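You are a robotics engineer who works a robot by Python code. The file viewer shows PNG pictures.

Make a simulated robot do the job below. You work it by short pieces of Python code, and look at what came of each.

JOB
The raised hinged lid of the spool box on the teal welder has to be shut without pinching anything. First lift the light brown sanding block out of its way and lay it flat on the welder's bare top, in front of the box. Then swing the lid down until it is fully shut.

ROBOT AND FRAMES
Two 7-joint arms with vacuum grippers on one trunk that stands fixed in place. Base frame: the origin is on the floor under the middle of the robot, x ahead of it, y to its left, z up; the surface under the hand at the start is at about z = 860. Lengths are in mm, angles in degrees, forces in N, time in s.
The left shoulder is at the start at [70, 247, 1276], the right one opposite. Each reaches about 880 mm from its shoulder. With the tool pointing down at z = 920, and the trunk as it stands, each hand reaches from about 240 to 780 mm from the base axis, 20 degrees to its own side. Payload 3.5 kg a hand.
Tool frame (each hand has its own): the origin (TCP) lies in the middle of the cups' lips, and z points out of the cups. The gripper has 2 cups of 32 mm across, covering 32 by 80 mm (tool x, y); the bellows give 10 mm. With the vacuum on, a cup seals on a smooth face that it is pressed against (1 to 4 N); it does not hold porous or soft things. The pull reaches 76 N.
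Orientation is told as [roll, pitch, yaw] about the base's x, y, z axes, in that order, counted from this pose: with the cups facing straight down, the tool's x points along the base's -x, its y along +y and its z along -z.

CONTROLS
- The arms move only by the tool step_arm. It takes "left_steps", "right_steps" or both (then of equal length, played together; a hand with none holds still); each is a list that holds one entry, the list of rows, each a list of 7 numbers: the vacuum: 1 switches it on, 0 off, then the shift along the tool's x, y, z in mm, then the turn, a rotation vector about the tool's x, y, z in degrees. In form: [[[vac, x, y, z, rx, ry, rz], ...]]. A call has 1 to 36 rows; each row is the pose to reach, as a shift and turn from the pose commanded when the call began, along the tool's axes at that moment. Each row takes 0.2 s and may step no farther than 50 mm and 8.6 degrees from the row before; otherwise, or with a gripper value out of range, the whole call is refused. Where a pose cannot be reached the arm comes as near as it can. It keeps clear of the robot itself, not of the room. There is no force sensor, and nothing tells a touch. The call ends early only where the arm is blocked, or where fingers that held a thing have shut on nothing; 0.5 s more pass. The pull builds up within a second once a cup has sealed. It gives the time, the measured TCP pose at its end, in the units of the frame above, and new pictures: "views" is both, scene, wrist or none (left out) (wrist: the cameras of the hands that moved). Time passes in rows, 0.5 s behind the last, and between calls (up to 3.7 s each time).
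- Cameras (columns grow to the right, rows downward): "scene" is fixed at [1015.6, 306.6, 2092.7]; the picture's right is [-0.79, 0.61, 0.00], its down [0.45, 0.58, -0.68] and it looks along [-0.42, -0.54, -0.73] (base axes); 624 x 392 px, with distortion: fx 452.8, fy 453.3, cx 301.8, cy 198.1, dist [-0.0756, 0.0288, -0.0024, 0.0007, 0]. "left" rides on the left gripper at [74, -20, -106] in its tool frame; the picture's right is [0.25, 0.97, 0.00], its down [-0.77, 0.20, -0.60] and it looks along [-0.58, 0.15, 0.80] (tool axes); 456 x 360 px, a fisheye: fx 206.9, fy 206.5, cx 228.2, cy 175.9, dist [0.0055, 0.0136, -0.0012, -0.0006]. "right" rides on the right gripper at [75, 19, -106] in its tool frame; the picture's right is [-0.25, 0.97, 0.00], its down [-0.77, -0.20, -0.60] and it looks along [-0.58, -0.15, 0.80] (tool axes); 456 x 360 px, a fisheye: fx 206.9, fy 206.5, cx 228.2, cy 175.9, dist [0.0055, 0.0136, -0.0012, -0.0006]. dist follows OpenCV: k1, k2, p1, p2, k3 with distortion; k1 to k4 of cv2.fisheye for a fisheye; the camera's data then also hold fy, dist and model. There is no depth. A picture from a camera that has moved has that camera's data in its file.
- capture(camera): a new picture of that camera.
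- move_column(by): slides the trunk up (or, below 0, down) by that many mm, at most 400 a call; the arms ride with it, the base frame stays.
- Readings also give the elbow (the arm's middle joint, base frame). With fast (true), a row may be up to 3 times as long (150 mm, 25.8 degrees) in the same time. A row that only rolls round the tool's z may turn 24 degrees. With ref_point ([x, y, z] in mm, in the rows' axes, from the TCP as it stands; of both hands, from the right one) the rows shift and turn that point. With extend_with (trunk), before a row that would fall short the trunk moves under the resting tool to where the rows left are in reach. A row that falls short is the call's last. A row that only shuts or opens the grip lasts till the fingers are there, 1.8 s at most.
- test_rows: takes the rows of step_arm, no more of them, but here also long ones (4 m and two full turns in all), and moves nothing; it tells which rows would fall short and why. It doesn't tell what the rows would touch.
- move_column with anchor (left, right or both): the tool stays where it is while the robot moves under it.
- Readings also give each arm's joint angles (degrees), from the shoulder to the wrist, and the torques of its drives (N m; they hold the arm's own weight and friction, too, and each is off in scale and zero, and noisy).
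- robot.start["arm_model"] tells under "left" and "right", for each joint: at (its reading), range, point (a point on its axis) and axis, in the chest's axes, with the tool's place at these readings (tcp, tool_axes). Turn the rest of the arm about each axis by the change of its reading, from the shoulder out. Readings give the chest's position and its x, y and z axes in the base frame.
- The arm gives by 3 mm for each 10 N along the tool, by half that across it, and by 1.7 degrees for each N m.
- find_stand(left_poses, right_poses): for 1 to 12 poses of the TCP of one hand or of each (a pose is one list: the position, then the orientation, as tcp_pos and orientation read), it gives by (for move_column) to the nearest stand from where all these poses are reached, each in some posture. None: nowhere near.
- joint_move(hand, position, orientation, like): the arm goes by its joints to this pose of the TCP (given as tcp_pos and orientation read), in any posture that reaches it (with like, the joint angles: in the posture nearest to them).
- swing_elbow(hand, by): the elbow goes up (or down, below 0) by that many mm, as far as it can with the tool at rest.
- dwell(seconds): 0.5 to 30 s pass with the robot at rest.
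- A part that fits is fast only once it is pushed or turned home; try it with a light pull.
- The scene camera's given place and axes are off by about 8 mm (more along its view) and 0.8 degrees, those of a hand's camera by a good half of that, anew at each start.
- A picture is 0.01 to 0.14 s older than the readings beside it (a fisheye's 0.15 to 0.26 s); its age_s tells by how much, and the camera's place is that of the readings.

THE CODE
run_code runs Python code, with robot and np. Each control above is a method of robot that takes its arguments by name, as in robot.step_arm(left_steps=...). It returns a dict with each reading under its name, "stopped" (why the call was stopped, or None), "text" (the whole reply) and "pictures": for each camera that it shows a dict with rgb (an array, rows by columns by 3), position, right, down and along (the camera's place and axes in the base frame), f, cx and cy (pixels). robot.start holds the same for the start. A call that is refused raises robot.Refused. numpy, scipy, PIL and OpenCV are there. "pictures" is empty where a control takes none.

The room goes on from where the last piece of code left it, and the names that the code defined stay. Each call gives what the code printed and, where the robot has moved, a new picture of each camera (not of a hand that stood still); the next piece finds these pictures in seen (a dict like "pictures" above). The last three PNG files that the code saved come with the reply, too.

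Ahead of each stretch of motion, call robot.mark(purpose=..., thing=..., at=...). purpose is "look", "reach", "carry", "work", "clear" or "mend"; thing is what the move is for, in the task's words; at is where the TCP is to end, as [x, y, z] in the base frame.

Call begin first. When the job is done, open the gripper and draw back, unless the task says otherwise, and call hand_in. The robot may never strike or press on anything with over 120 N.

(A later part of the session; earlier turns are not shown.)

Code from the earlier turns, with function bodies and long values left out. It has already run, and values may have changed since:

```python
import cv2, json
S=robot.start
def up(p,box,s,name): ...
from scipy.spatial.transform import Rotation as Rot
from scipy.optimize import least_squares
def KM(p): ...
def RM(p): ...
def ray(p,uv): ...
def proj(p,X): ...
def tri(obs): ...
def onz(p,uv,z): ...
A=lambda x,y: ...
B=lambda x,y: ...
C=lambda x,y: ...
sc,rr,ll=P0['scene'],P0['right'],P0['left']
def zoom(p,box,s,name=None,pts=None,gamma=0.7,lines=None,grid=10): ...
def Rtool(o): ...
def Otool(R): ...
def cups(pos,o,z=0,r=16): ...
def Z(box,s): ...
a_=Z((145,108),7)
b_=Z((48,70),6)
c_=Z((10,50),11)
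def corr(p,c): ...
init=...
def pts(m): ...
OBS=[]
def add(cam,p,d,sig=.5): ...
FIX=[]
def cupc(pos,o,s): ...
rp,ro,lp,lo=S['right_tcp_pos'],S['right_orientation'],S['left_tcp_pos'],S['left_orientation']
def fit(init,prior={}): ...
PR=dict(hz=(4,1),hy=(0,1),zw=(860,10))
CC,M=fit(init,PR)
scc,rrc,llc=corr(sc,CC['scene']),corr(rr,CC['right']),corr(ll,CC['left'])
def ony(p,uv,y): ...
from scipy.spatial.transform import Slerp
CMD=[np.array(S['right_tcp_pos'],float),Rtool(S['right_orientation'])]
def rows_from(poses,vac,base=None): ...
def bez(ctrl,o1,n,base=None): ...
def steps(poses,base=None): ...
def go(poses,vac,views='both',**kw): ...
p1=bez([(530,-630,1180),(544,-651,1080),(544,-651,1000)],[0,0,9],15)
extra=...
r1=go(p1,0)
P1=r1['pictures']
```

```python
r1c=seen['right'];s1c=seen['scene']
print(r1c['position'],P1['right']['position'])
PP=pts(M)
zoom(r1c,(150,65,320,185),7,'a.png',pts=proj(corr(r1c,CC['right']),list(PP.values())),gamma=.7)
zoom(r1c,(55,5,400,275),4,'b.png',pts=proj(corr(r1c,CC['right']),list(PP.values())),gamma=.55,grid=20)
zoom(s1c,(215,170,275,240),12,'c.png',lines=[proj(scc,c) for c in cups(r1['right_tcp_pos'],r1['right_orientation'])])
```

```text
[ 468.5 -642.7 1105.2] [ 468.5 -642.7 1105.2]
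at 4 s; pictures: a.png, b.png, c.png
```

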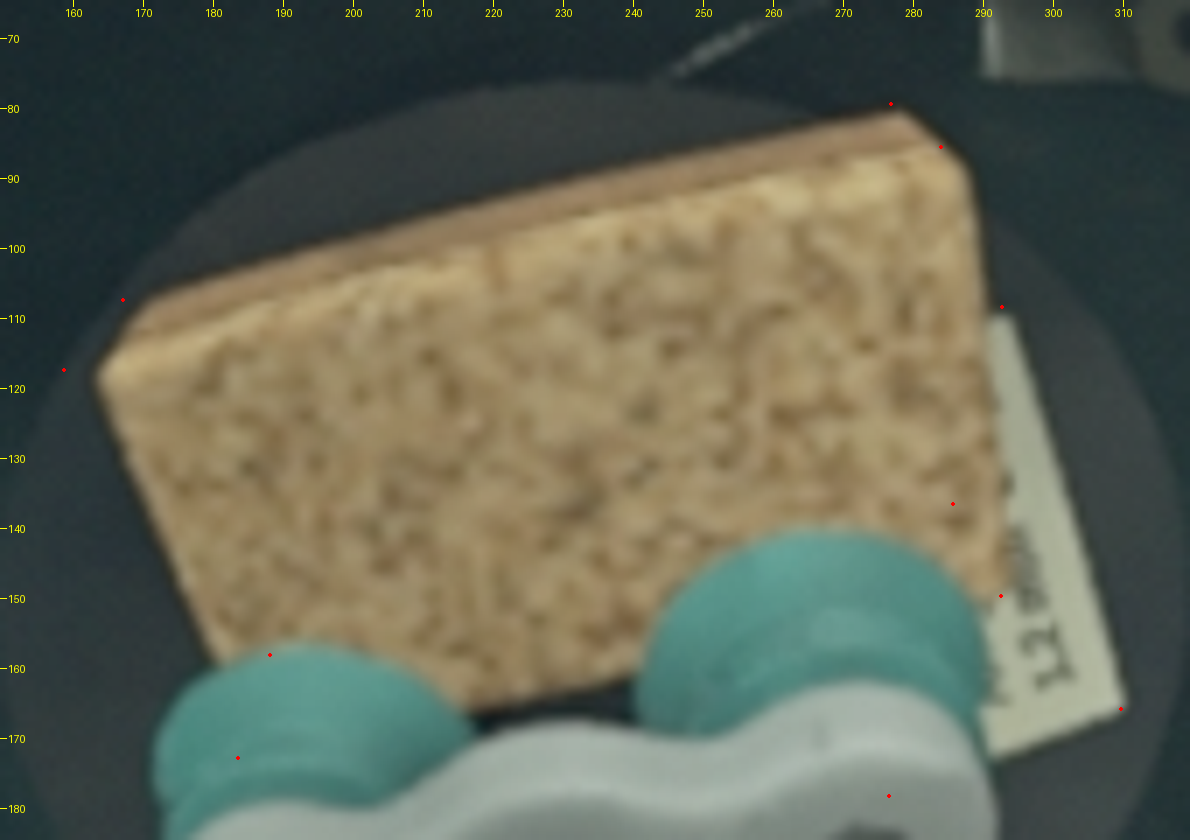

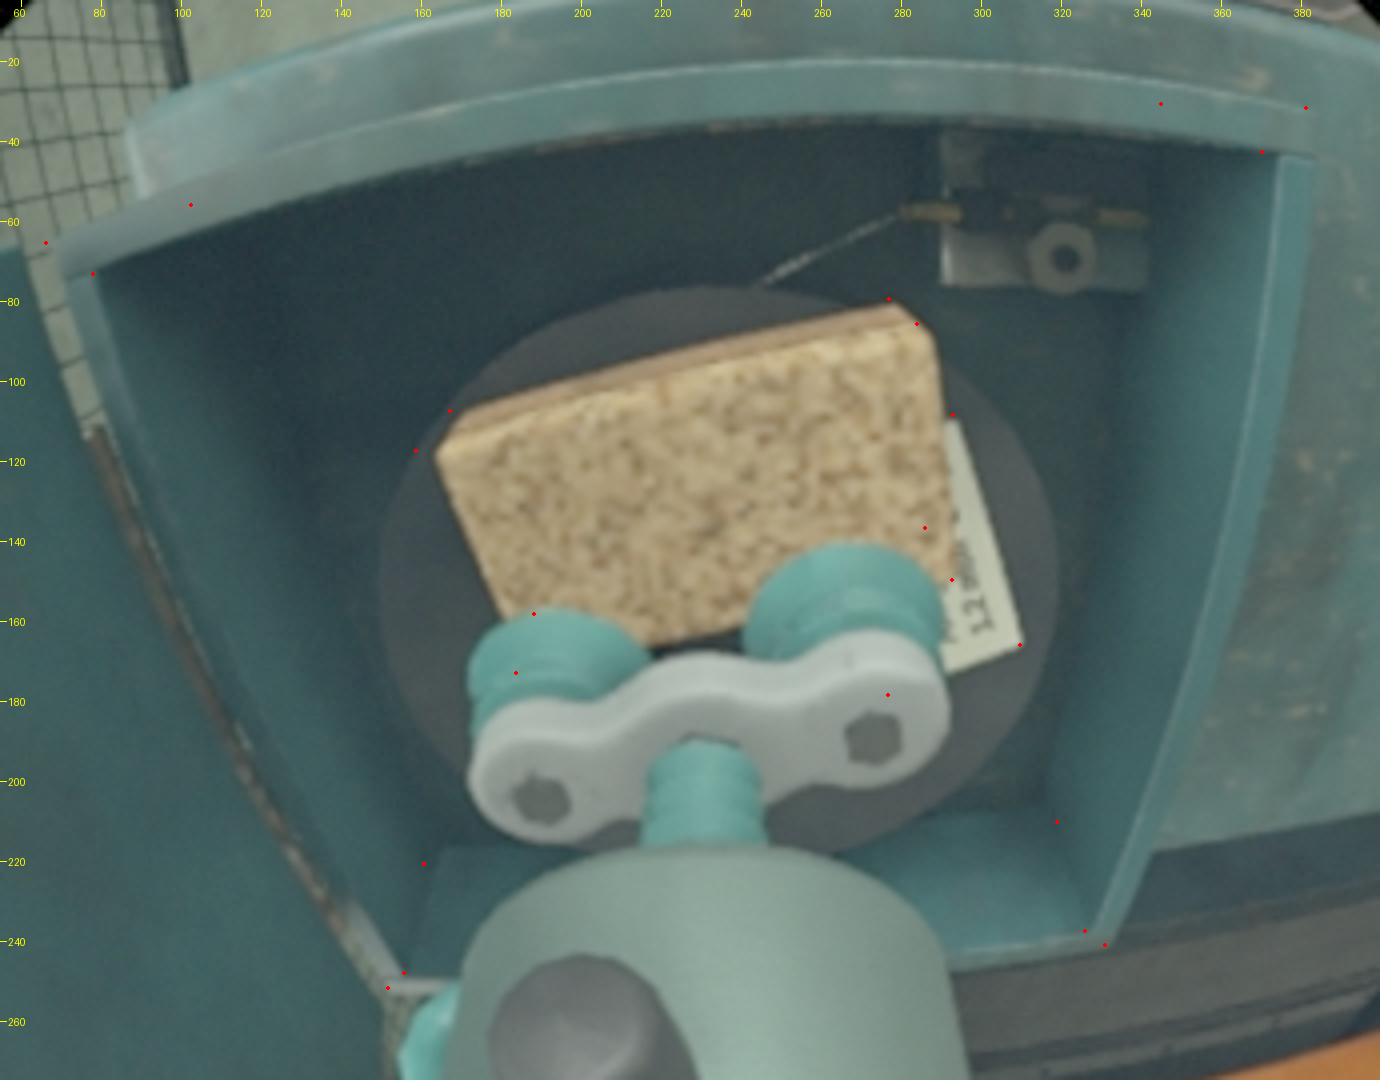

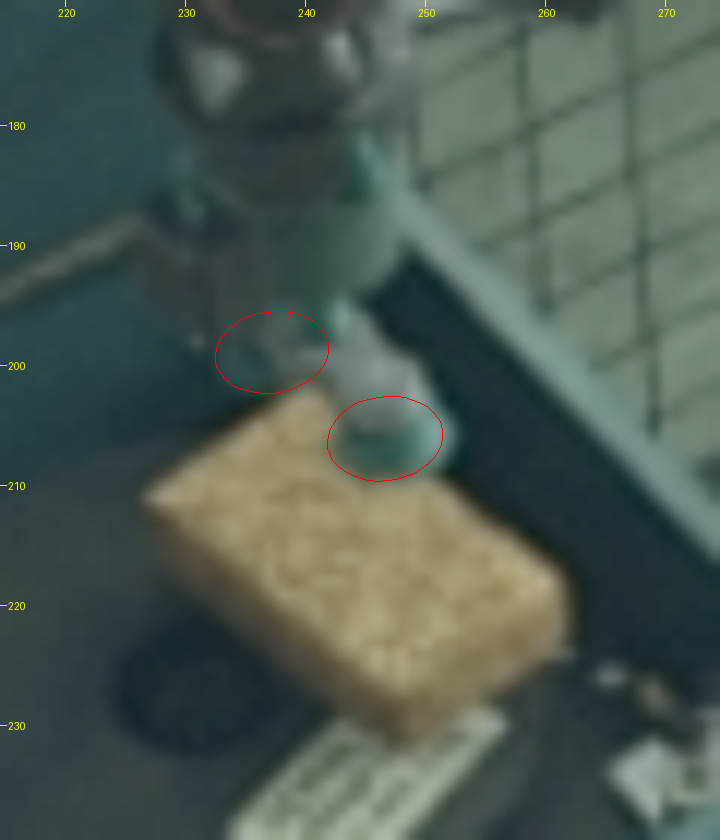

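```python
d_=Z((150,65),7);e_=Z((55,5),4)
add('right',r1c,dict(kBn=d_(95,378),kFn=d_(970,163),kFf=d_(1010,592),kBnb=d_(146,301),kFnb=d_(905,107),l2=d_(1128,710),l3=d_(1010,312),Bin=e_(95,271),Fin=e_(1280,155),Fif=e_(1092,932),Ff=e_(1112,948),Bif=e_(405,978)),.8)
X=cupc(r1['right_tcp_pos'],r1['right_orientation'],1)
FIX.append(('scene',sc,X,proj(scc,X)[0]+[.5,.1],.5))
CC,M=fit(M,PR)
print(pts(M)['Tn'],pts(M)['Tf'])
```

```text
{'scene': [-6.35, -4.52, 0.31, -0.97, 0.21, 0.31], 'right': [-1.01, 0.81, -2.92, -0.08, 0.04, 0.07], 'left': [-1.88, -0.45, -0.73, 0.05, 0.11, 0.12]}
bx=598.2±1.1, by=-798.8±1.1, byaw=-0.1±0.2, W=297.3±1.2, D=299.0±1.3, zr=932.8±1.3, zw=861.3±2.3, t=12.4±0.6, la=83.0±0.4, L=306.0±1.8, hz=4.0±1.0, hy=0.0±1.0, kx=544.3±0.9, ky=-648.5±0.6, kyaw=9.0±0.3, kl=108.7±0.8, kw=61.3±0.8, kz=942.5±1.5, kh=29.5±1.0, l1x=621.9±1.4, l1y=-598.4±1.3, l2x=606.9±1.2, l2y=-558.3±1.0, l3x=535.1±1.1, l3y=-584.5±0.9, nx=443.6±1.4, ny=-240.5±1.2, nz=938.7±2.3
rms 0.6344905813205471 [('scene', 'Tf', [1.5, -0.3])]
[ 449.6 -761.3 1240.6] [ 746.9 -761.6 1240.6]
at 4 s; pictures: none, as the robot has not moved
```

```python
robot.mark(purpose='reach',thing='light brown sanding block',at=[544,-648.5,937])
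p2=bez([(543.5,-648.5,975),(543.5,-648.5,937)],[0,0,9],6)
r2=go(p2,[0,0,0,1,1,1])
```

```text
clock: 5.2
left_tcp_pos: [380.6, -69.4, 1422.0]
left_orientation: [0.0, 0.0, 0.0]
left_joint angles: [166.4, -11.1, 57.5, 77.6, 53.6, -83.1, 4.7]
left_joint torques: [12.05, 13.45, 0.21, -6.54, 0.05, -0.08, -0.03]
left_elbow: [167.6, 150.4, 1606.7]
right_tcp_pos: [543.5, -646.2, 944.9]
right_orientation: [0.2, 0.3, 9.1]
right_joint angles: [104.1, 34.2, -28.0, 52.6, -29.0, -46.5, -26.6]
right_joint torques: [-23.7, 4.24, 3.61, 17.13, -0.05, 0.2, -0.04]
right_elbow: [353.5, -462.0, 1322.2]
right joints allow a turn about the tool's z of: [290.0, -190.0]
trunk travel left (down, up): [-772.0, 68.0]
chest position: [-1.6, 1.9, 1276.5]
chest axes: [[1.0, -0.0001, 0.0012], [0.0001, 1.0, -0.0018], [-0.0012, 0.0018, 1.0]]
stopped None cmd [ 543.5 -648.5  937. ] [0. 0. 9.]
at 5 s; pictures: scene, right
```

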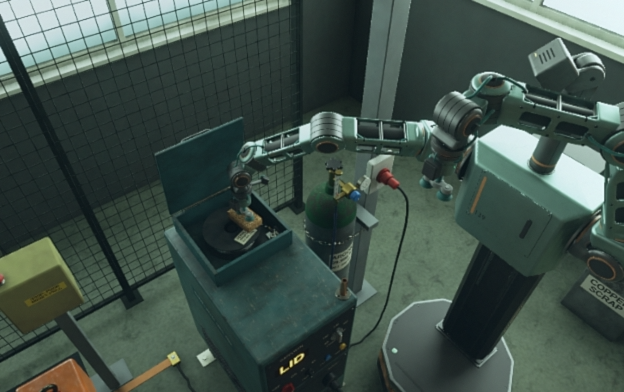

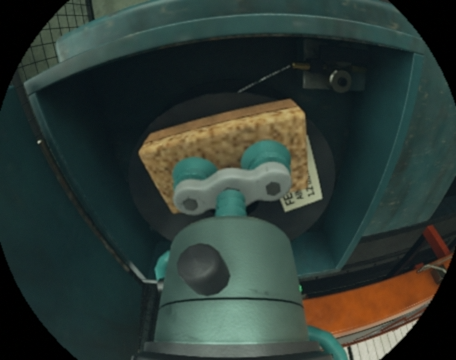

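```python
r2c=seen['right'];PP=pts(M)
zoom(r2c,(125,85,335,225),6,'a.png',pts=proj(corr(r2c,CC['right']),list(PP.values())),gamma=.7,lines=[proj(corr(r2c,CC['right']),c) for c in cups(r2['right_tcp_pos'],r2['right_orientation'])])
zoom(r2c,(10,20,450,300),3,'b.png',pts=proj(corr(r2c,CC['right']),list(PP.values())),gamma=.55,grid=20)
```

```text
at 5 s; pictures: a.png, b.png
```

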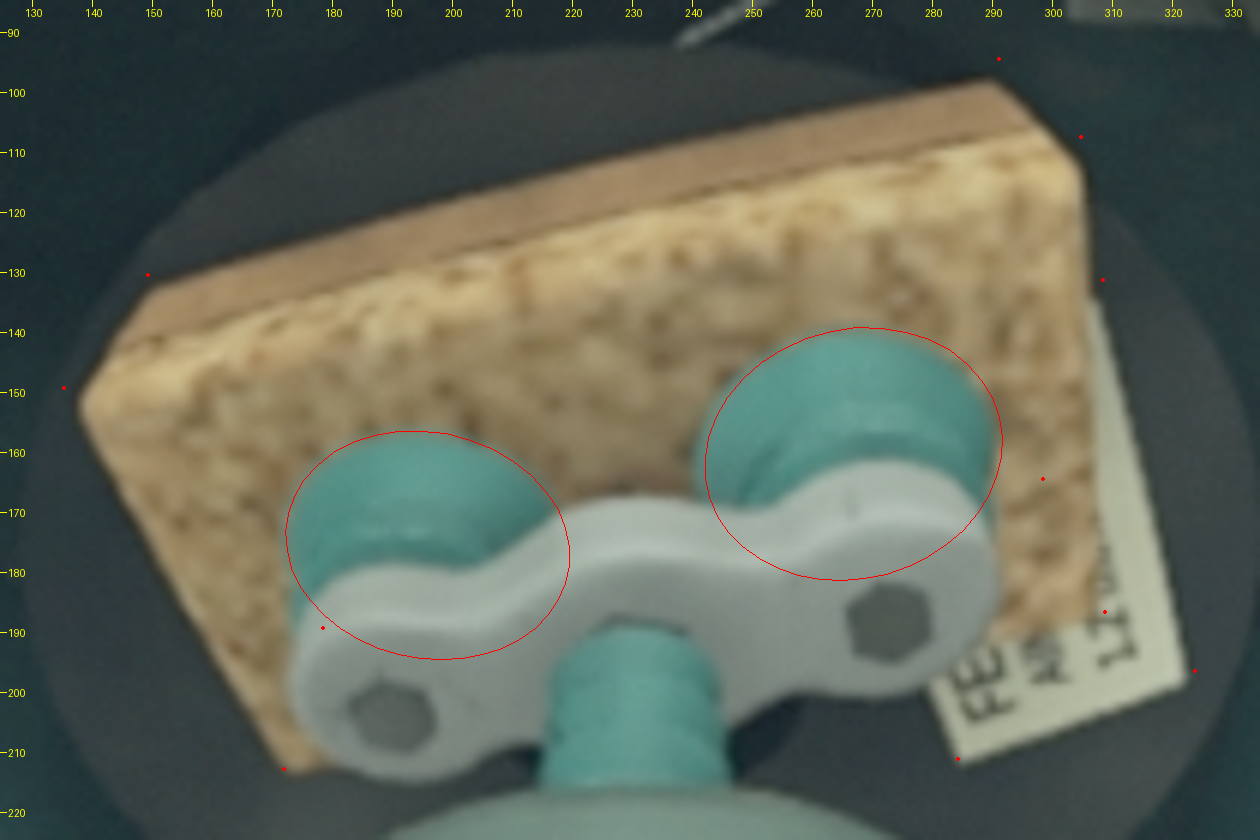

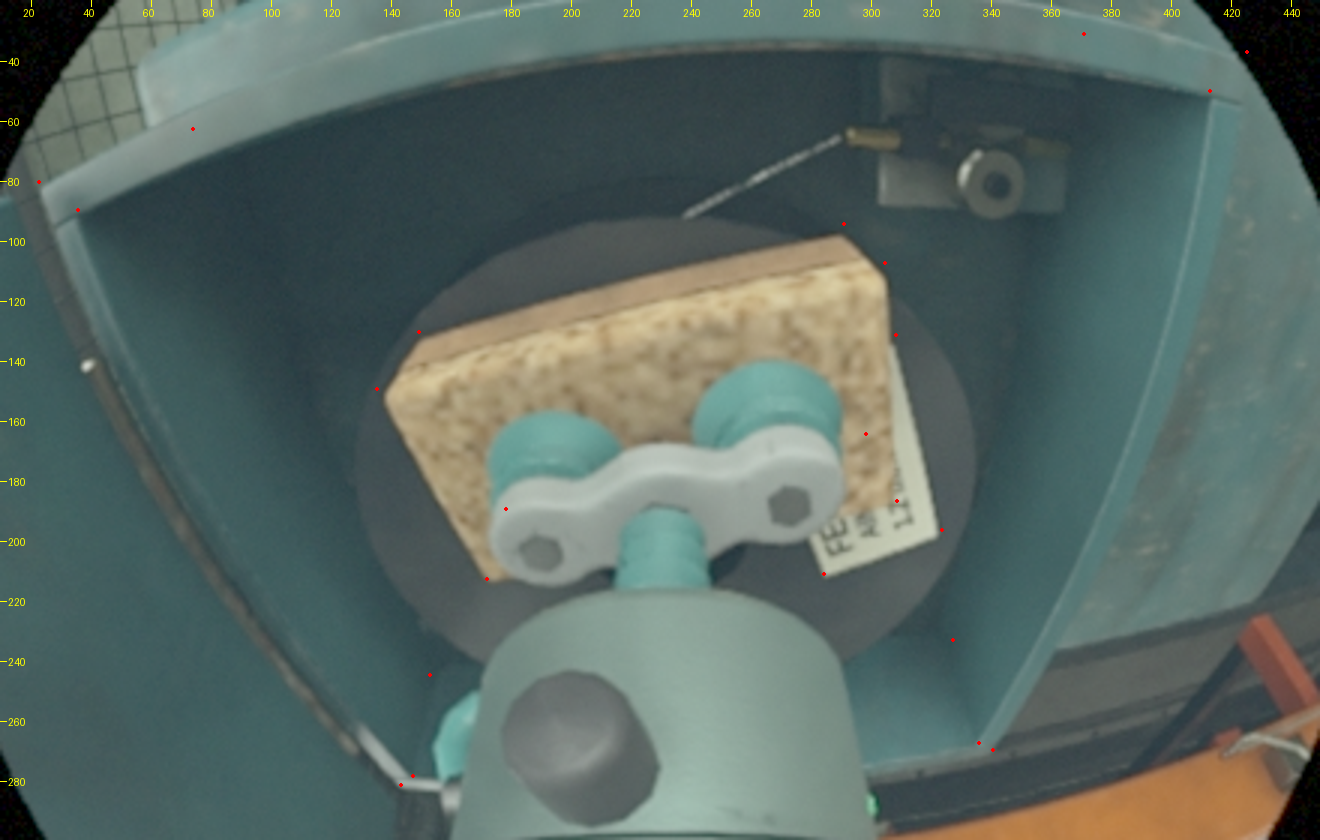

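```python
robot.mark(purpose='carry',thing='light brown sanding block',at=[585,-355,892])
p3=bez([(543.5,-648,975),(544,-645,992),(546,-632,1000)],[0,0,8.5],5)
r3=go(p3,1)
```

```text
clock: 6.5
left_tcp_pos: [379.7, -70.5, 1420.9]
left_orientation: [0.1, 0.0, 0.0]
left_joint angles: [166.6, -11.1, 57.4, 77.6, 53.5, -83.2, 4.6]
left_joint torques: [11.57, 14.31, 0.45, -6.47, 0.08, 0.01, 0.02]
left_elbow: [167.6, 150.4, 1606.7]
right_tcp_pos: [546.2, -631.6, 1002.2]
right_orientation: [-0.1, 0.2, 8.5]
right_joint angles: [114.1, 29.7, -33.6, 61.8, -29.0, -46.7, -26.4]
right_joint torques: [-16.44, 6.25, 3.42, 12.52, -0.05, 0.01, -0.07]
right_elbow: [354.8, -437.4, 1374.3]
right joints allow a turn about the tool's z of: [280.0, -190.0]
trunk travel left (down, up): [-772.0, 68.0]
chest position: [0.1, 0.5, 1276.5]
chest axes: [[1.0, 0.0, 0.0], [0.0, 1.0, -0.0004], [0.0, 0.0004, 1.0]]
stopped None cmd [ 546. -632. 1000.] [0.  0.  8.5]
at 7 s; pictures: scene, right
```

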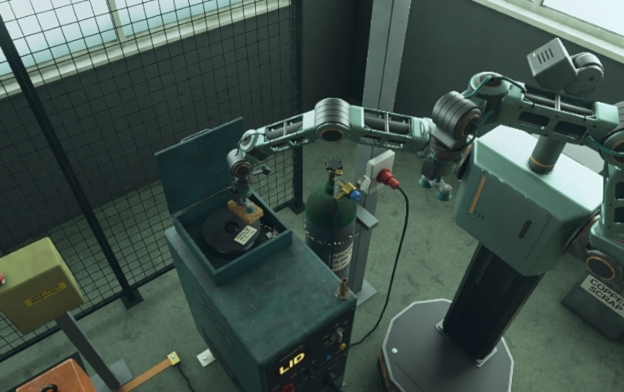

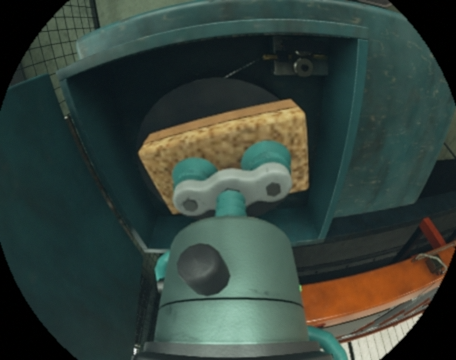

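```python
p4=bez([(560,-480,1015),(585,-355,1025),(585,-355,970),(585,-355,889)],[0,0,0],15)
print(steps(p4))
for p,R in p4:
    if p[1]-60<-499: assert p[2]-31>955,p
robot.mark(purpose='carry',thing='light brown sanding block',at=[585,-355,889])
r4=go(p4,1)
```

```text
(np.float64(37.87224368832829), np.float64(0.888491937775053))
clock: 9.9
left_tcp_pos: [379.7, -71.0, 1420.8]
left_orientation: [0.1, 0.0, 0.0]
left_joint angles: [166.4, -11.0, 57.6, 77.7, 53.6, -83.0, 4.7]
left_joint torques: [11.32, 14.16, 0.43, -6.46, 0.04, -0.03, 0.02]
left_elbow: [167.6, 150.4, 1606.7]
right_tcp_pos: [583.3, -354.5, 889.6]
right_orientation: [0.0, 0.0, 0.2]
right_joint angles: [107.6, 3.1, -17.6, 81.6, -17.7, -25.7, -0.8]
right_joint torques: [-16.72, 0.88, 4.02, 9.17, 0.1, 0.1, -0.03]
right_elbow: [420.1, -275.1, 1353.9]
right joints allow a turn about the tool's z of: [220.0, -210.0]
trunk travel left (down, up): [-772.0, 68.0]
chest position: [0.2, 0.4, 1276.8]
chest axes: [[1.0, 0.0, 0.0002], [0.0, 1.0, -0.0001], [-0.0002, 0.0001, 1.0]]
stopped None cmd [ 585. -355.  889.] [0. 0. 0.]
at 10 s; pictures: scene, right
```

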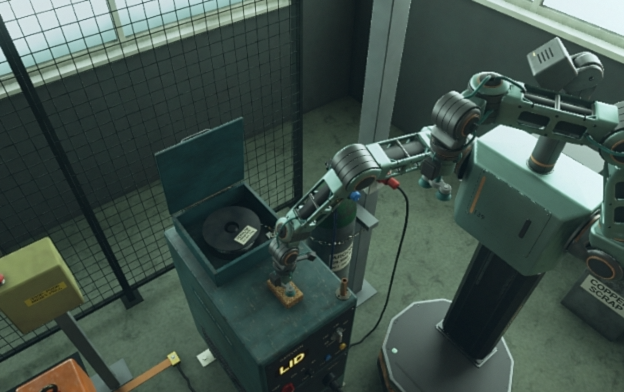

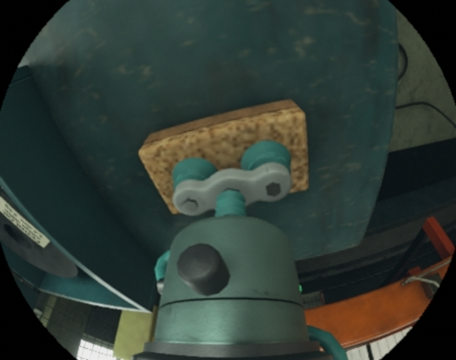

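```python
r4c=seen['right'];s4c=seen['scene']
f_=Z((125,85),6);g_=Z((10,20),3)
add('right',r2c,dict(kBn=f_(76,403),kFn=f_(1083,163),kFf=f_(1096,612),kBf=f_(286,777),kBnb=f_(153,292),kFnb=f_(997,77),l2=f_(1189,682),l1=f_(960,767),Bin=g_(78,218),Fin=g_(1212,98),Fif=g_(978,745),Bif=g_(413,781)),1.0)
CC,M=fit(M,PR)
PP=pts(M);q=corr(r4c,CC['right'])
L=lambda a,b:np.linspace(PP[a],PP[b],30)
zoom(r4c,(0,30,240,330),4,'a.png',gamma=.45,pts=proj(q,np.r_[L('Fbn','Fbf'),L('Fn','Ff')]),grid=20)
zoom(s4c,(250,255,320,325),12,'b.png')
# plane sweep of the top's texture between the start view and this view
def ortho(p,z,xs,ys):
    X,Y=np.meshgrid(xs,ys);uv=proj(p,np.c_[X.ravel(),Y.ravel(),np.full(X.size,z)]).astype(np.float32)
    g=np.asarray(p['rgb']).astype(np.float32)[...,0]
    return cv2.remap(g,uv[:,0].reshape(X.shape),uv[:,1].reshape(X.shape),cv2.INTER_CUBIC)
xs=np.arange(440,520,1.);ys=np.arange(-460,-290,1.)
bp=lambda a:cv2.GaussianBlur(a,(0,0),2.5)-cv2.GaussianBlur(a,(0,0),10)
for z in range(850,872,3):
    a=bp(ortho(q,z,xs,ys));b=bp(ortho(corr(rr,CC['right']),z,xs,ys))
    m=cv2.matchTemplate(a,b[8:-8,8:-8],cv2.TM_CCOEFF_NORMED);print(z,round(float(m[8,8]),2),round(float(m.max()),2),np.array(np.unravel_index(m.argmax(),m.shape))-8)
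```

```text
{'scene': [-6.0, -4.85, 0.06, -0.96, 0.24, 0.26], 'right': [-1.0, 0.36, -3.26, 0.1, 0.03, -0.01], 'left': [-1.79, -0.64, -0.6, 0.14, 0.16, 0.13]}
bx=598.6±1.1, by=-798.6±1.0, byaw=-0.1±0.2, W=297.5±1.1, D=299.0±1.3, zr=933.8±1.2, zw=862.5±2.2, t=12.7±0.6, la=83.1±0.4, L=305.2±1.7, hz=4.0±1.0, hy=0.0±1.0, kx=544.9±0.9, ky=-648.3±0.5, kyaw=9.0±0.3, kl=108.0±0.7, kw=60.6±0.7, kz=943.1±1.3, kh=29.2±0.8, l1x=622.9±1.3, l1y=-598.2±0.9, l2x=607.7±1.2, l2y=-558.6±0.9, l3x=535.2±1.1, l3y=-584.5±0.9, nx=444.6±1.4, ny=-240.5±1.1, nz=939.5±2.3
rms 0.7616449946640284 [('scene', 'Tf', [1.3, -0.2]), ('right', 'kFnb', [0.3, 1.7]), ('right', 'kFn', [-0.5, -2.1])]
850 -0.02 0.04 [-3 -4]
853 0.03 0.06 [-1 -3]
856 0.07 0.08 [ 0 -2]
859 0.09 0.09 [ 2 -1]
862 0.08 0.1 [3 0]
865 0.06 0.11 [5 1]
868 0.03 0.11 [6 2]
871 0.02 0.12 [8 3]
at 10 s; pictures: a.png, b.png
```

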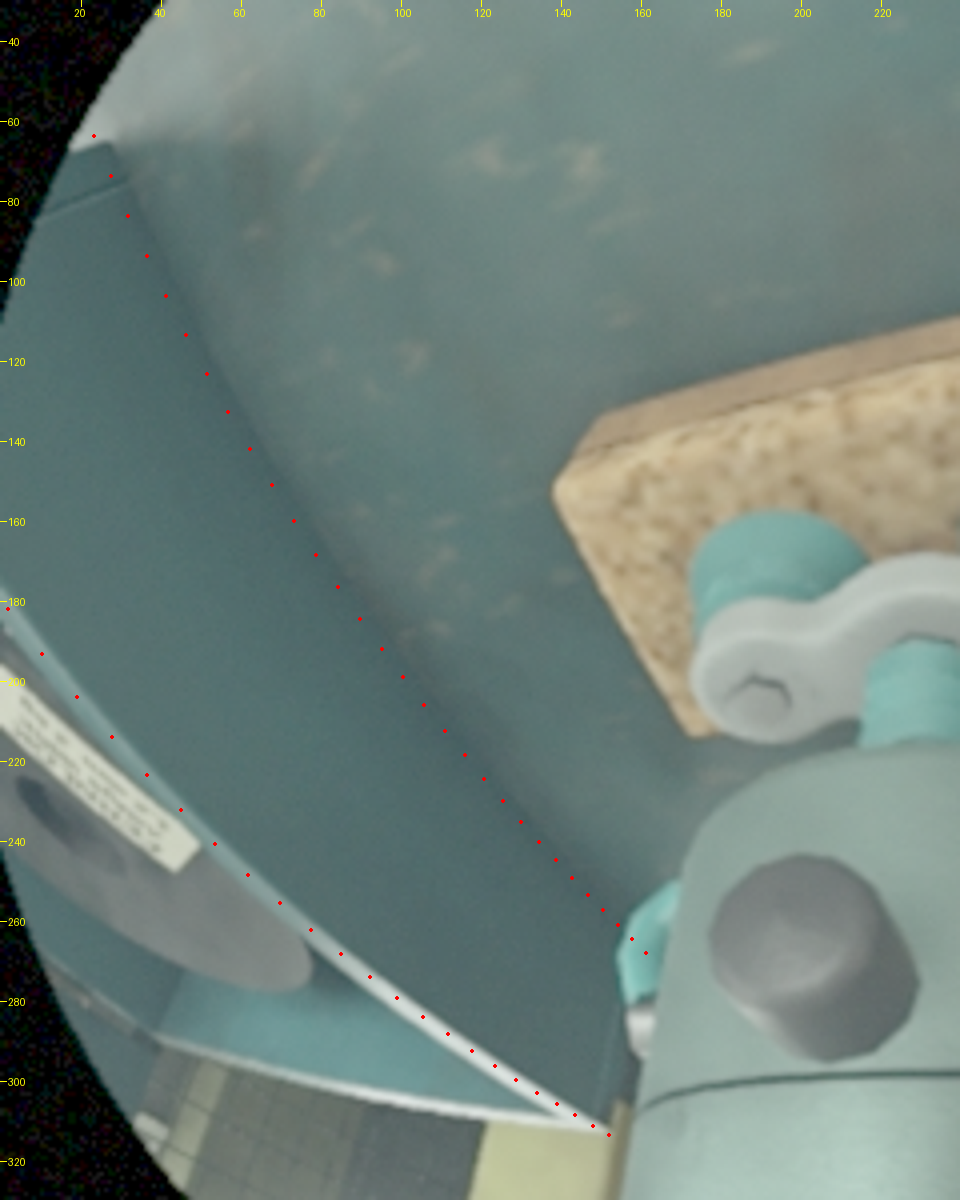

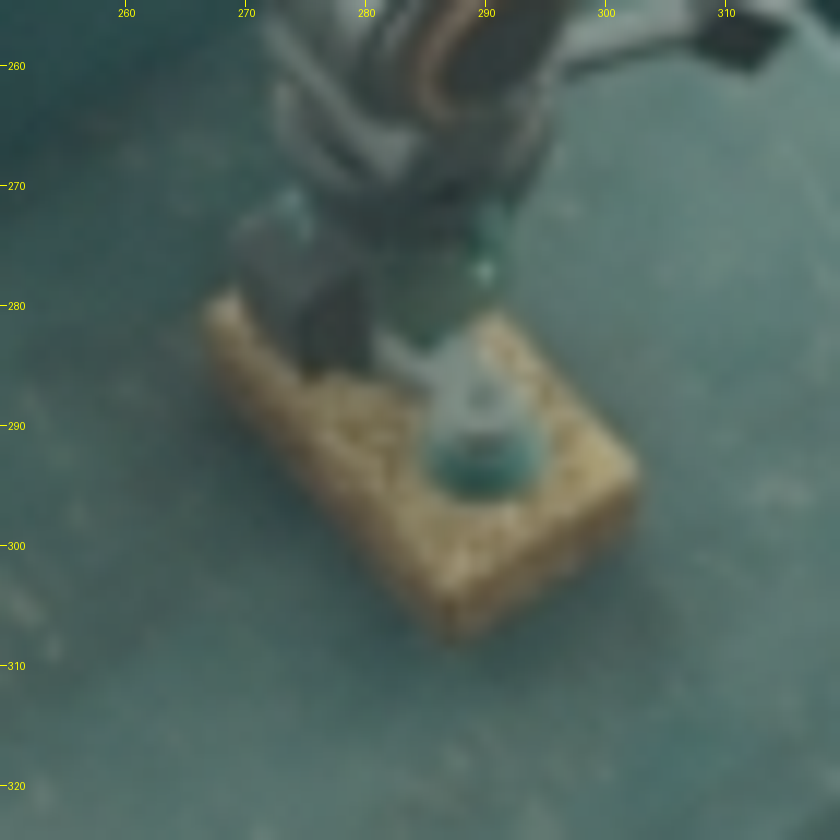

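```python
cR=lambda p:corr(p,CC['right']);scc=corr(sc,CC['scene']);llc=corr(ll,CC['left'])
print('hinge end',tri([(cR(rr),b_(455,408)),(cR(r1c),e_(93,432)),(cR(r2c),g_(87,366)),(llc,c_(226,348)),(scc,a_(600,553))]))
print('tip inner',tri([(cR(rr),b_(73,730)),(scc,a_(688,71))]),'tip outer',tri([(cR(rr),b_(51,735)),(scc,a_(680,59))]))
print('tip inner',tri([(cR(rr),b_(603,1272)),(scc,a_(72,335))]),'tip outer',tri([(cR(rr),b_(586,1277)),(scc,a_(66,319))]))
HY,HZ,TO,LL=-802,937,4,306
def gripper_pts():
    t=np.linspace(0,2*np.pi,24,endpoint=False);G=[]
    ring=lambda x,y,z,r:np.c_[x+r*np.cos(t),y+r*np.sin(t),0*t+z]
    for s in(-24,24):
        G+=[ring(0,s,0,16),ring(0,s,-15,14),ring(0,s,-28,13)]
    for z in(-55,-80,-110,-135): G.append(ring(0,0,z,38))
    for z in(-150,-190,-230): G.append(ring(0,0,z,58))
    for z in(-85,-125): G.append(ring(75,19,z,28))
    return np.vstack(G)
GP=gripper_pts()
def clear(pose,th):
    W=pose[0]+GP@pose[1].T;a=np.radians(th)
    u=(W[:,1]-HY)*np.cos(a)+(W[:,2]-HZ)*np.sin(a);n=-(W[:,1]-HY)*np.sin(a)+(W[:,2]-HZ)*np.cos(a)
    Q=np.c_[W[:,0],u,n]
    db=lambda lo,hi:np.linalg.norm(np.maximum(0,np.maximum(np.array(lo)-Q,Q-np.array(hi))),axis=1).min()
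    return round(db((449,0,-4),(748,LL,TO))),round(db((548,260,0),(650,300,45)))
base=[np.array([585,-355,886.5]),Rtool((0,0,0))]
p5=bez([(585,-355,1080),(470,-520,1290),(370,-790,1350),(420,-835,1300),(492,-824,1212)],[0,-30,0],24,base)
print(steps(p5,base))
for p in p5: print(p[0],Otool(p[1]),clear(p,83))
def lidpose(th,r=278,x=492,pitch=0,dn=0):
    a=np.radians(th);n=TO+dn
    return np.array([x,HY+r*np.cos(a)-n*np.sin(a)-40,HZ+r*np.sin(a)+n*np.cos(a)]),Rtool((0,pitch,0))
arc=[lidpose(th,pitch=-30*np.clip((th-20)/63,0,1)) for th in np.linspace(83,0,10)]
print(arc[0][0],arc[-1][0])
print(robot.test_rows(right_steps=[rows_from(p5+arc,0)])['text'])
```

```text
hinge end (array([ 503.7, -808.1,  931.1]), [[-0.4, 0.2], [-1.3, 2.5], [2.6, -1.4], [0.7, -0.1], [0.3, -0.8]])
tip inner (array([ 449.2, -756.2, 1240.7]), [[-0.4, 0.2], [0.1, 0.2]]) tip outer (array([ 447.9, -765. , 1241.9]), [[-0.3, 0.2], [0.0, 0.2]])
tip inner (array([ 751.3, -760.3, 1238.9]), [[0.1, -0.1], [-0.0, -0.1]]) tip outer (array([ 750. , -767.3, 1242.1]), [[0.0, -0.0], [-0.0, -0.1]])
(np.float64(51.24469211346141), np.float64(1.9578928833007747))
[ 585.  -355.   889.9] [ 0.  -0.1  0. ] (360, 365)
[ 584.8 -355.3  899.9] [ 0.  -0.5  0. ] (358, 363)
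[ 584.  -356.5  916.3] [ 0.  -1.1  0. ] (355, 359)
[ 581.9 -359.7  938.7] [ 0. -2.  0.] (349, 353)
[ 577.9 -365.8  966.3] [ 0.  -3.1  0. ] (340, 344)
[ 571.7 -375.8  998. ] [ 0.  -4.4  0. ] (327, 332)
[ 562.8 -390.6 1032.6] [ 0.  -5.9  0. ] (313, 317)
[ 551.5 -410.4 1068.7] [ 0.  -7.5  0. ] (293, 298)
[ 538.  -435.2 1105. ] [ 0.  -9.3  0. ] (268, 275)
[ 522.8 -464.8 1140.5] [  0.  -11.1   0. ] (243, 254)
[ 506.4 -498.6 1174.1] [  0. -13.   0.] (219, 234)
[ 489.7 -535.9 1205. ] [  0. -15.   0.] (188, 200)
[ 473.3 -575.9 1232.4] [  0. -17.   0.] (145, 166)
[ 457.9 -617.9 1255.7] [  0.  -18.9   0. ] (104, 139)
[ 444.6 -660.8 1274.2] [  0.  -20.7   0. ] (69, 124)
[ 434.3 -703.8 1286.9] [  0.  -22.5   0. ] (52, 120)
[ 428.7 -745.7 1292.5] [  0.  -24.1   0. ] (56, 122)
[ 430.6 -783.8 1288.3] [  0.  -25.6   0. ] (51, 117)
[ 442.3 -810.8 1272.5] [  0.  -26.9   0. ] (31, 101)
[ 458.6 -822.2 1252.4] [  0. -28.   0.] (17, 78)
[ 473.  -825.1 1235. ] [  0.  -28.9   0. ] (16, 61)
[ 483.5 -825.  1222.3] [  0.  -29.5   0. ] (14, 51)
[ 489.9 -824.3 1214.6] [  0.  -29.9   0. ] (12, 44)
[ 492. -824. 1212.] [  0. -30.   0.] (12, 42)
[ 492.  -812.1 1213.4] [ 492. -564.  941.]
every row is in reach
at 10 s; pictures: scene
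```

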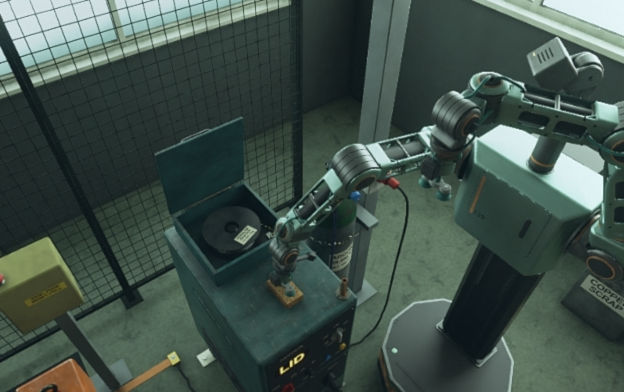

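```python
HY,HZ,TO,LL=-808,934,8,310
robot.mark(purpose='carry',thing='light brown sanding block',at=[585,-355,887])
d=(np.array([585,-355,886.5]),Rtool((0,0,0)))
r5=go([d,d],[1,0],views='none')
p5=bez([(585,-355,1080),(470,-520,1290),(370,-790,1350),(420,-838,1300),(490,-827,1212)],[0,-30,0],26)
print(steps(p5),min(clear(p,80.7)[0] for p in p5))
robot.mark(purpose='reach',thing='hinged lid of the spool box',at=[490,-827,1212])
r6=go(p5,0)
```

```text
clock: 10.6
left_tcp_pos: [381.4, -71.0, 1422.0]
left_orientation: [0.2, 0.1, 0.0]
left_joint angles: [166.4, -11.0, 57.6, 77.7, 53.6, -83.0, 4.7]
left_joint torques: [12.73, 13.54, 0.17, -6.66, 0.05, -0.12, -0.04]
left_elbow: [165.7, 154.0, 1611.3]
right_tcp_pos: [584.7, -354.3, 887.2]
right_orientation: [0.1, 0.0, 0.2]
right_joint angles: [107.3, 3.1, -17.6, 81.5, -17.6, -25.5, -0.7]
right_joint torques: [21.71, -1.42, -1.8, -3.4, 0.14, 0.15, -0.04]
right_elbow: [416.9, -273.9, 1355.3]
right joints allow a turn about the tool's z of: [220.0, -210.0]
trunk travel left (down, up): [-772.0, 68.0]
chest position: [0.5, -0.9, 1277.5]
chest axes: [[1.0, 0.0, -0.0004], [0.0, 1.0, 0.0003], [0.0004, -0.0003, 1.0]]
stopped None cmd [ 585.  -355.   886.5] [0. 0. 0.]
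(np.float64(47.41287126971414), np.float64(1.8080502038298516)) 16
clock: 16.2
left_tcp_pos: [380.5, -70.5, 1421.7]
left_orientation: [0.2, 0.0, 0.0]
left_joint angles: [166.5, -11.1, 57.5, 77.7, 53.6, -83.1, 4.7]
left_joint torques: [11.59, 13.7, 0.37, -6.32, 0.06, -0.03, 0.0]
left_elbow: [169.1, 150.3, 1611.2]
right_tcp_pos: [488.8, -825.2, 1213.3]
right_orientation: [0.1, -29.7, -0.1]
right_joint angles: [139.7, 58.3, -28.8, 34.5, -26.9, -63.6, -37.6]
right_joint torques: [10.84, -17.31, 2.19, -6.58, -0.47, 0.23, -0.11]
right_elbow: [202.5, -557.2, 1394.6]
right joints allow a turn about the tool's z of: [270.0, -150.0]
trunk travel left (down, up): [-772.0, 68.0]
chest position: [0.5, -0.7, 1276.6]
chest axes: [[1.0, 0.0, 0.0002], [0.0, 1.0, 0.0004], [-0.0002, -0.0004, 1.0]]
stopped None cmd [ 490. -827. 1212.] [  0. -30.   0.]
at 16 s; pictures: scene, right
```

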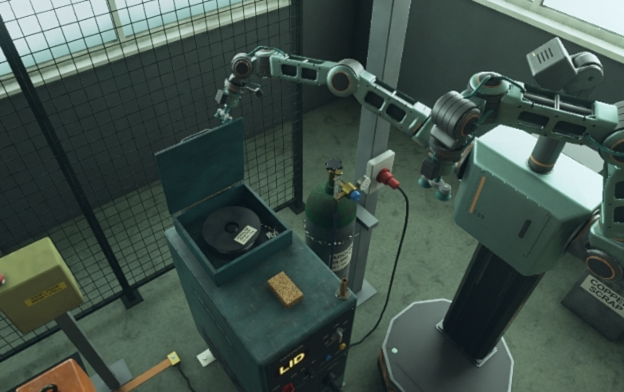

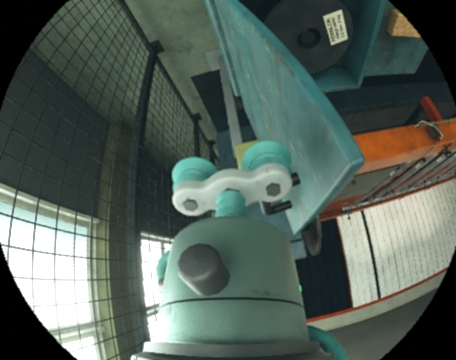

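```python
r6c=seen['right'];s6c=seen['scene']
def lidlines(th):
    a=np.radians(th);f=lambda x,u,n:np.array([x,HY+u*np.cos(a)-n*np.sin(a),HZ+u*np.sin(a)+n*np.cos(a)])
    out=[]
    for n in(0,TO):
        c=[f(449.5,9,n),f(449.5,LL,n),f(748,LL,n),f(748,9,n)]
        out+=[np.linspace(c[i],c[(i+1)%4],20) for i in range(4)]
    return out
zoom(r6c,(180,0,400,250),5,'a.png',lines=[proj(cR(r6c),l) for l in lidlines(80.7)],gamma=.9,grid=20)
zoom(s6c,(140,90,360,340),5,'b.png',gamma=.6,grid=20)
```

```text
at 16 s; pictures: a.png, b.png
```

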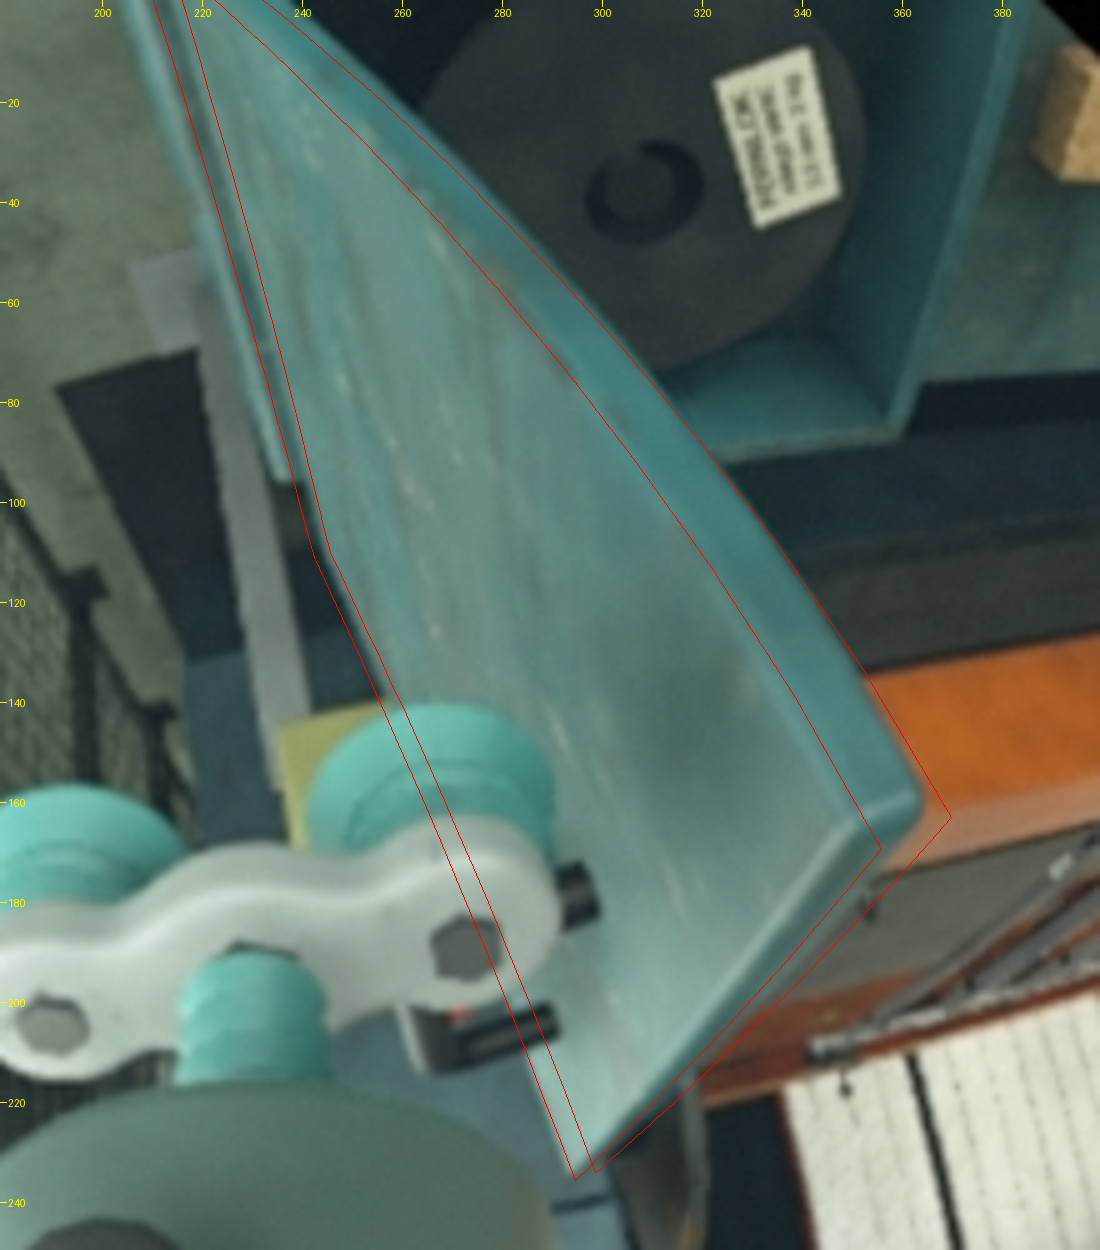

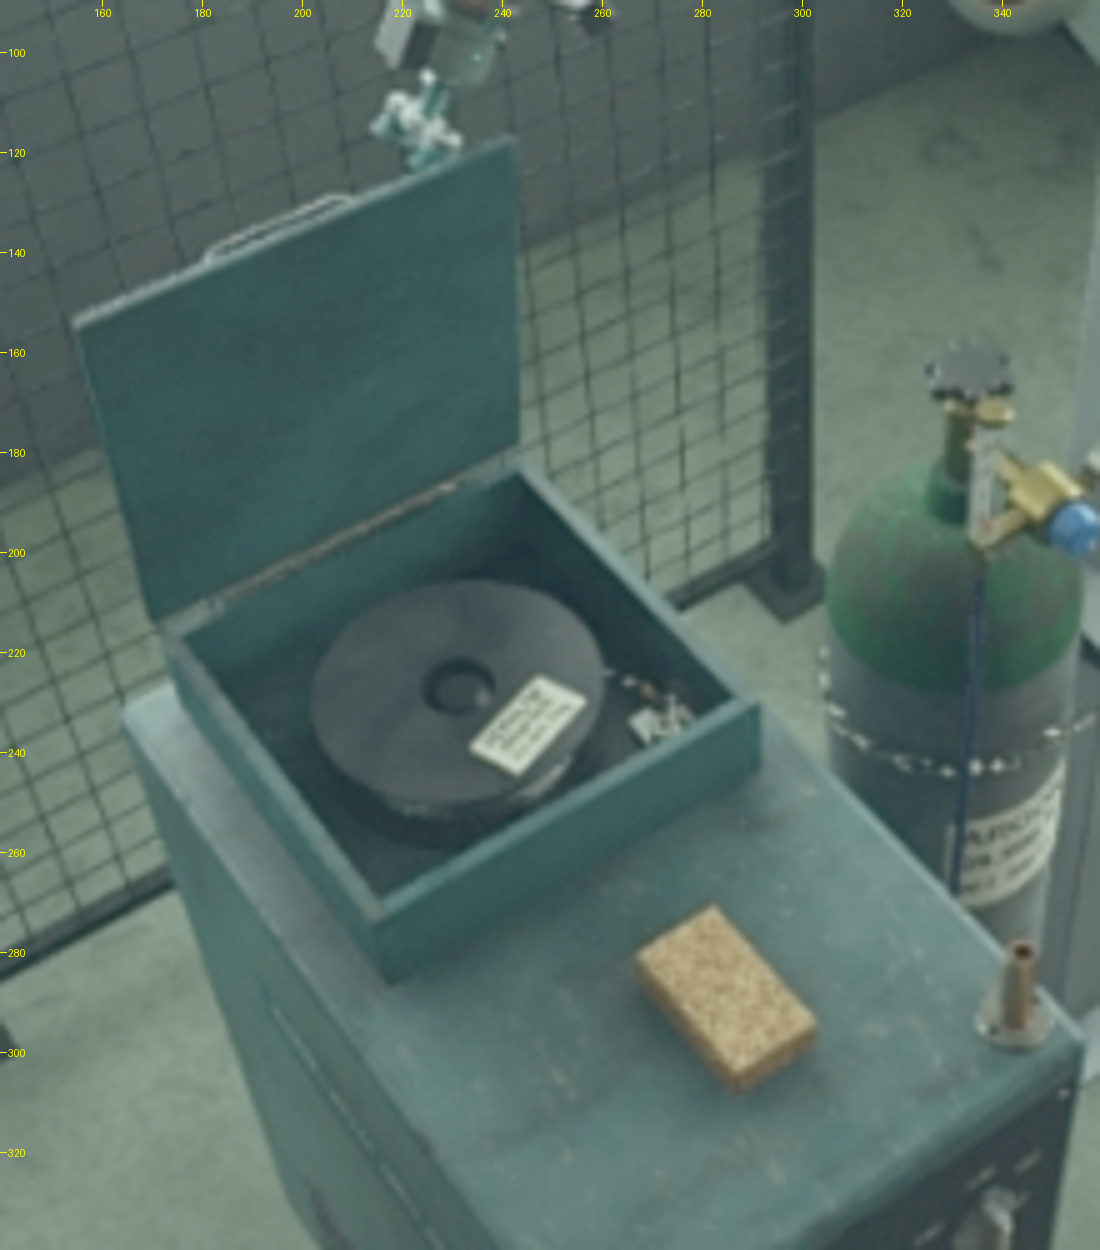

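```python
n=27;arc=[]
c0=CMD[0]+[0,40,0]
r0=np.sqrt((c0[1]-HY)**2+(c0[2]-HZ)**2-TO**2);th0=np.degrees(np.arctan2(c0[2]-HZ,c0[1]-HY)-np.arctan2(TO,r0))
for k in range(1,n+1):
    f=.5-.5*np.cos(np.pi*k/n);th=th0*(1-f)
    g=np.clip((th-10)/(th0-10),0,1);g=g*g*(3-2*g)
    arc.append(lidpose(th,r=r0,x=490+4*f,pitch=-30*g))
print(r0,th0,steps(arc),arc[-1][0])
t=robot.test_rows(right_steps=[rows_from(arc,0)])['text'];print(t)
if 'every row is in reach' in t:
    robot.mark(purpose='work',thing='hinged lid of the spool box',at=[float(v) for v in arc[-1][0]])
    r7=go(arc,0)
```

```text
278.6772326545532 84.0357648946241 (np.float64(23.769615872667472), np.float64(2.9455865215452093)) [ 494.  -569.3  942. ]
every row is in reach
clock: 22.0
left_tcp_pos: [380.8, -70.1, 1421.5]
left_orientation: [0.1, 0.0, 0.0]
left_joint angles: [166.5, -11.1, 57.6, 77.7, 53.6, -83.1, 4.7]
left_joint torques: [11.46, 14.34, 0.31, -6.34, 0.04, -0.05, 0.0]
left_elbow: [169.1, 150.3, 1611.2]
right_tcp_pos: [494.1, -569.2, 942.7]
right_orientation: [0.2, -0.2, 0.1]
right_joint angles: [116.9, 25.2, -30.4, 84.5, -19.3, -29.3, -25.8]
right_joint torques: [16.61, -6.08, -0.74, -3.62, -0.1, -0.13, -0.01]
right_elbow: [366.8, -409.8, 1396.3]
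right joints allow a turn about the tool's z of: [240.0, -180.0]
trunk travel left (down, up): [-772.0, 68.0]
chest position: [0.8, -0.4, 1276.6]
chest axes: [[1.0, 0.0, 0.0], [0.0, 1.0, 0.0001], [0.0, -0.0001, 1.0]]
stopped None cmd [ 494.  -569.3  942. ] [0. 0. 0.]
at 22 s; pictures: scene, right
```

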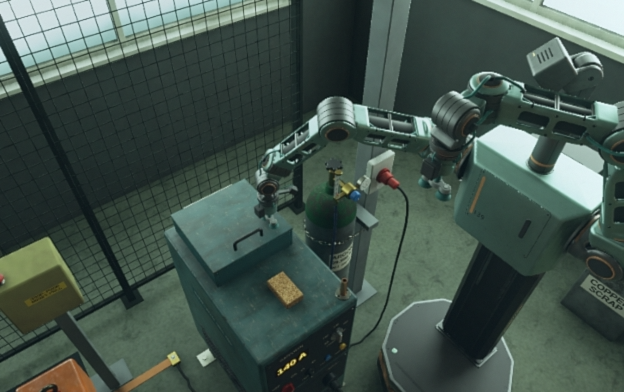

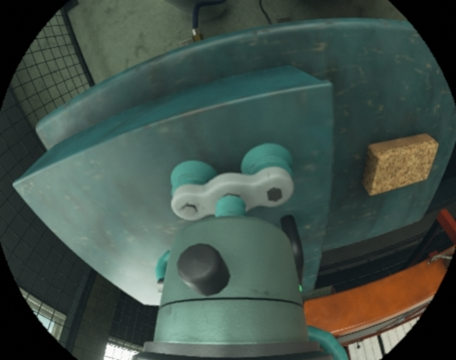

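```python
robot.mark(purpose='work',thing='hinged lid of the spool box',at=[494,-569,938])
r8=go(bez([(494,-569.3,938)],[0,0,0],2),0)
zoom(r8['pictures']['right'],(180,50,360,150),7,'a.png',gamma=.6)
zoom(r8['pictures']['scene'],(160,170,320,310),7,'b.png',gamma=.6)
```

```text
clock: 22.7
left_tcp_pos: [380.7, -71.2, 1421.3]
left_orientation: [0.1, 0.0, 0.0]
left_joint angles: [166.5, -11.1, 57.6, 77.7, 53.6, -83.0, 4.7]
left_joint torques: [11.65, 14.52, 0.56, -6.74, 0.08, -0.05, -0.01]
left_elbow: [169.1, 150.3, 1611.2]
right_tcp_pos: [495.0, -568.0, 939.8]
right_orientation: [0.2, -0.2, 0.1]
right_joint angles: [116.4, 25.3, -30.1, 84.1, -19.2, -29.2, -25.7]
right_joint torques: [16.16, -4.6, -1.42, -2.83, 0.03, -0.16, -0.07]
right_elbow: [364.8, -412.9, 1396.0]
right joints allow a turn about the tool's z of: [240.0, -180.0]
trunk travel left (down, up): [-772.0, 68.0]
chest position: [-1.0, -0.7, 1277.2]
chest axes: [[1.0, 0.0, 0.0002], [0.0, 1.0, -0.0001], [-0.0002, 0.0001, 1.0]]
stopped None cmd [ 494.  -569.3  938. ] [0. 0. 0.]
at 23 s; pictures: scene, right, a.png, b.png
```

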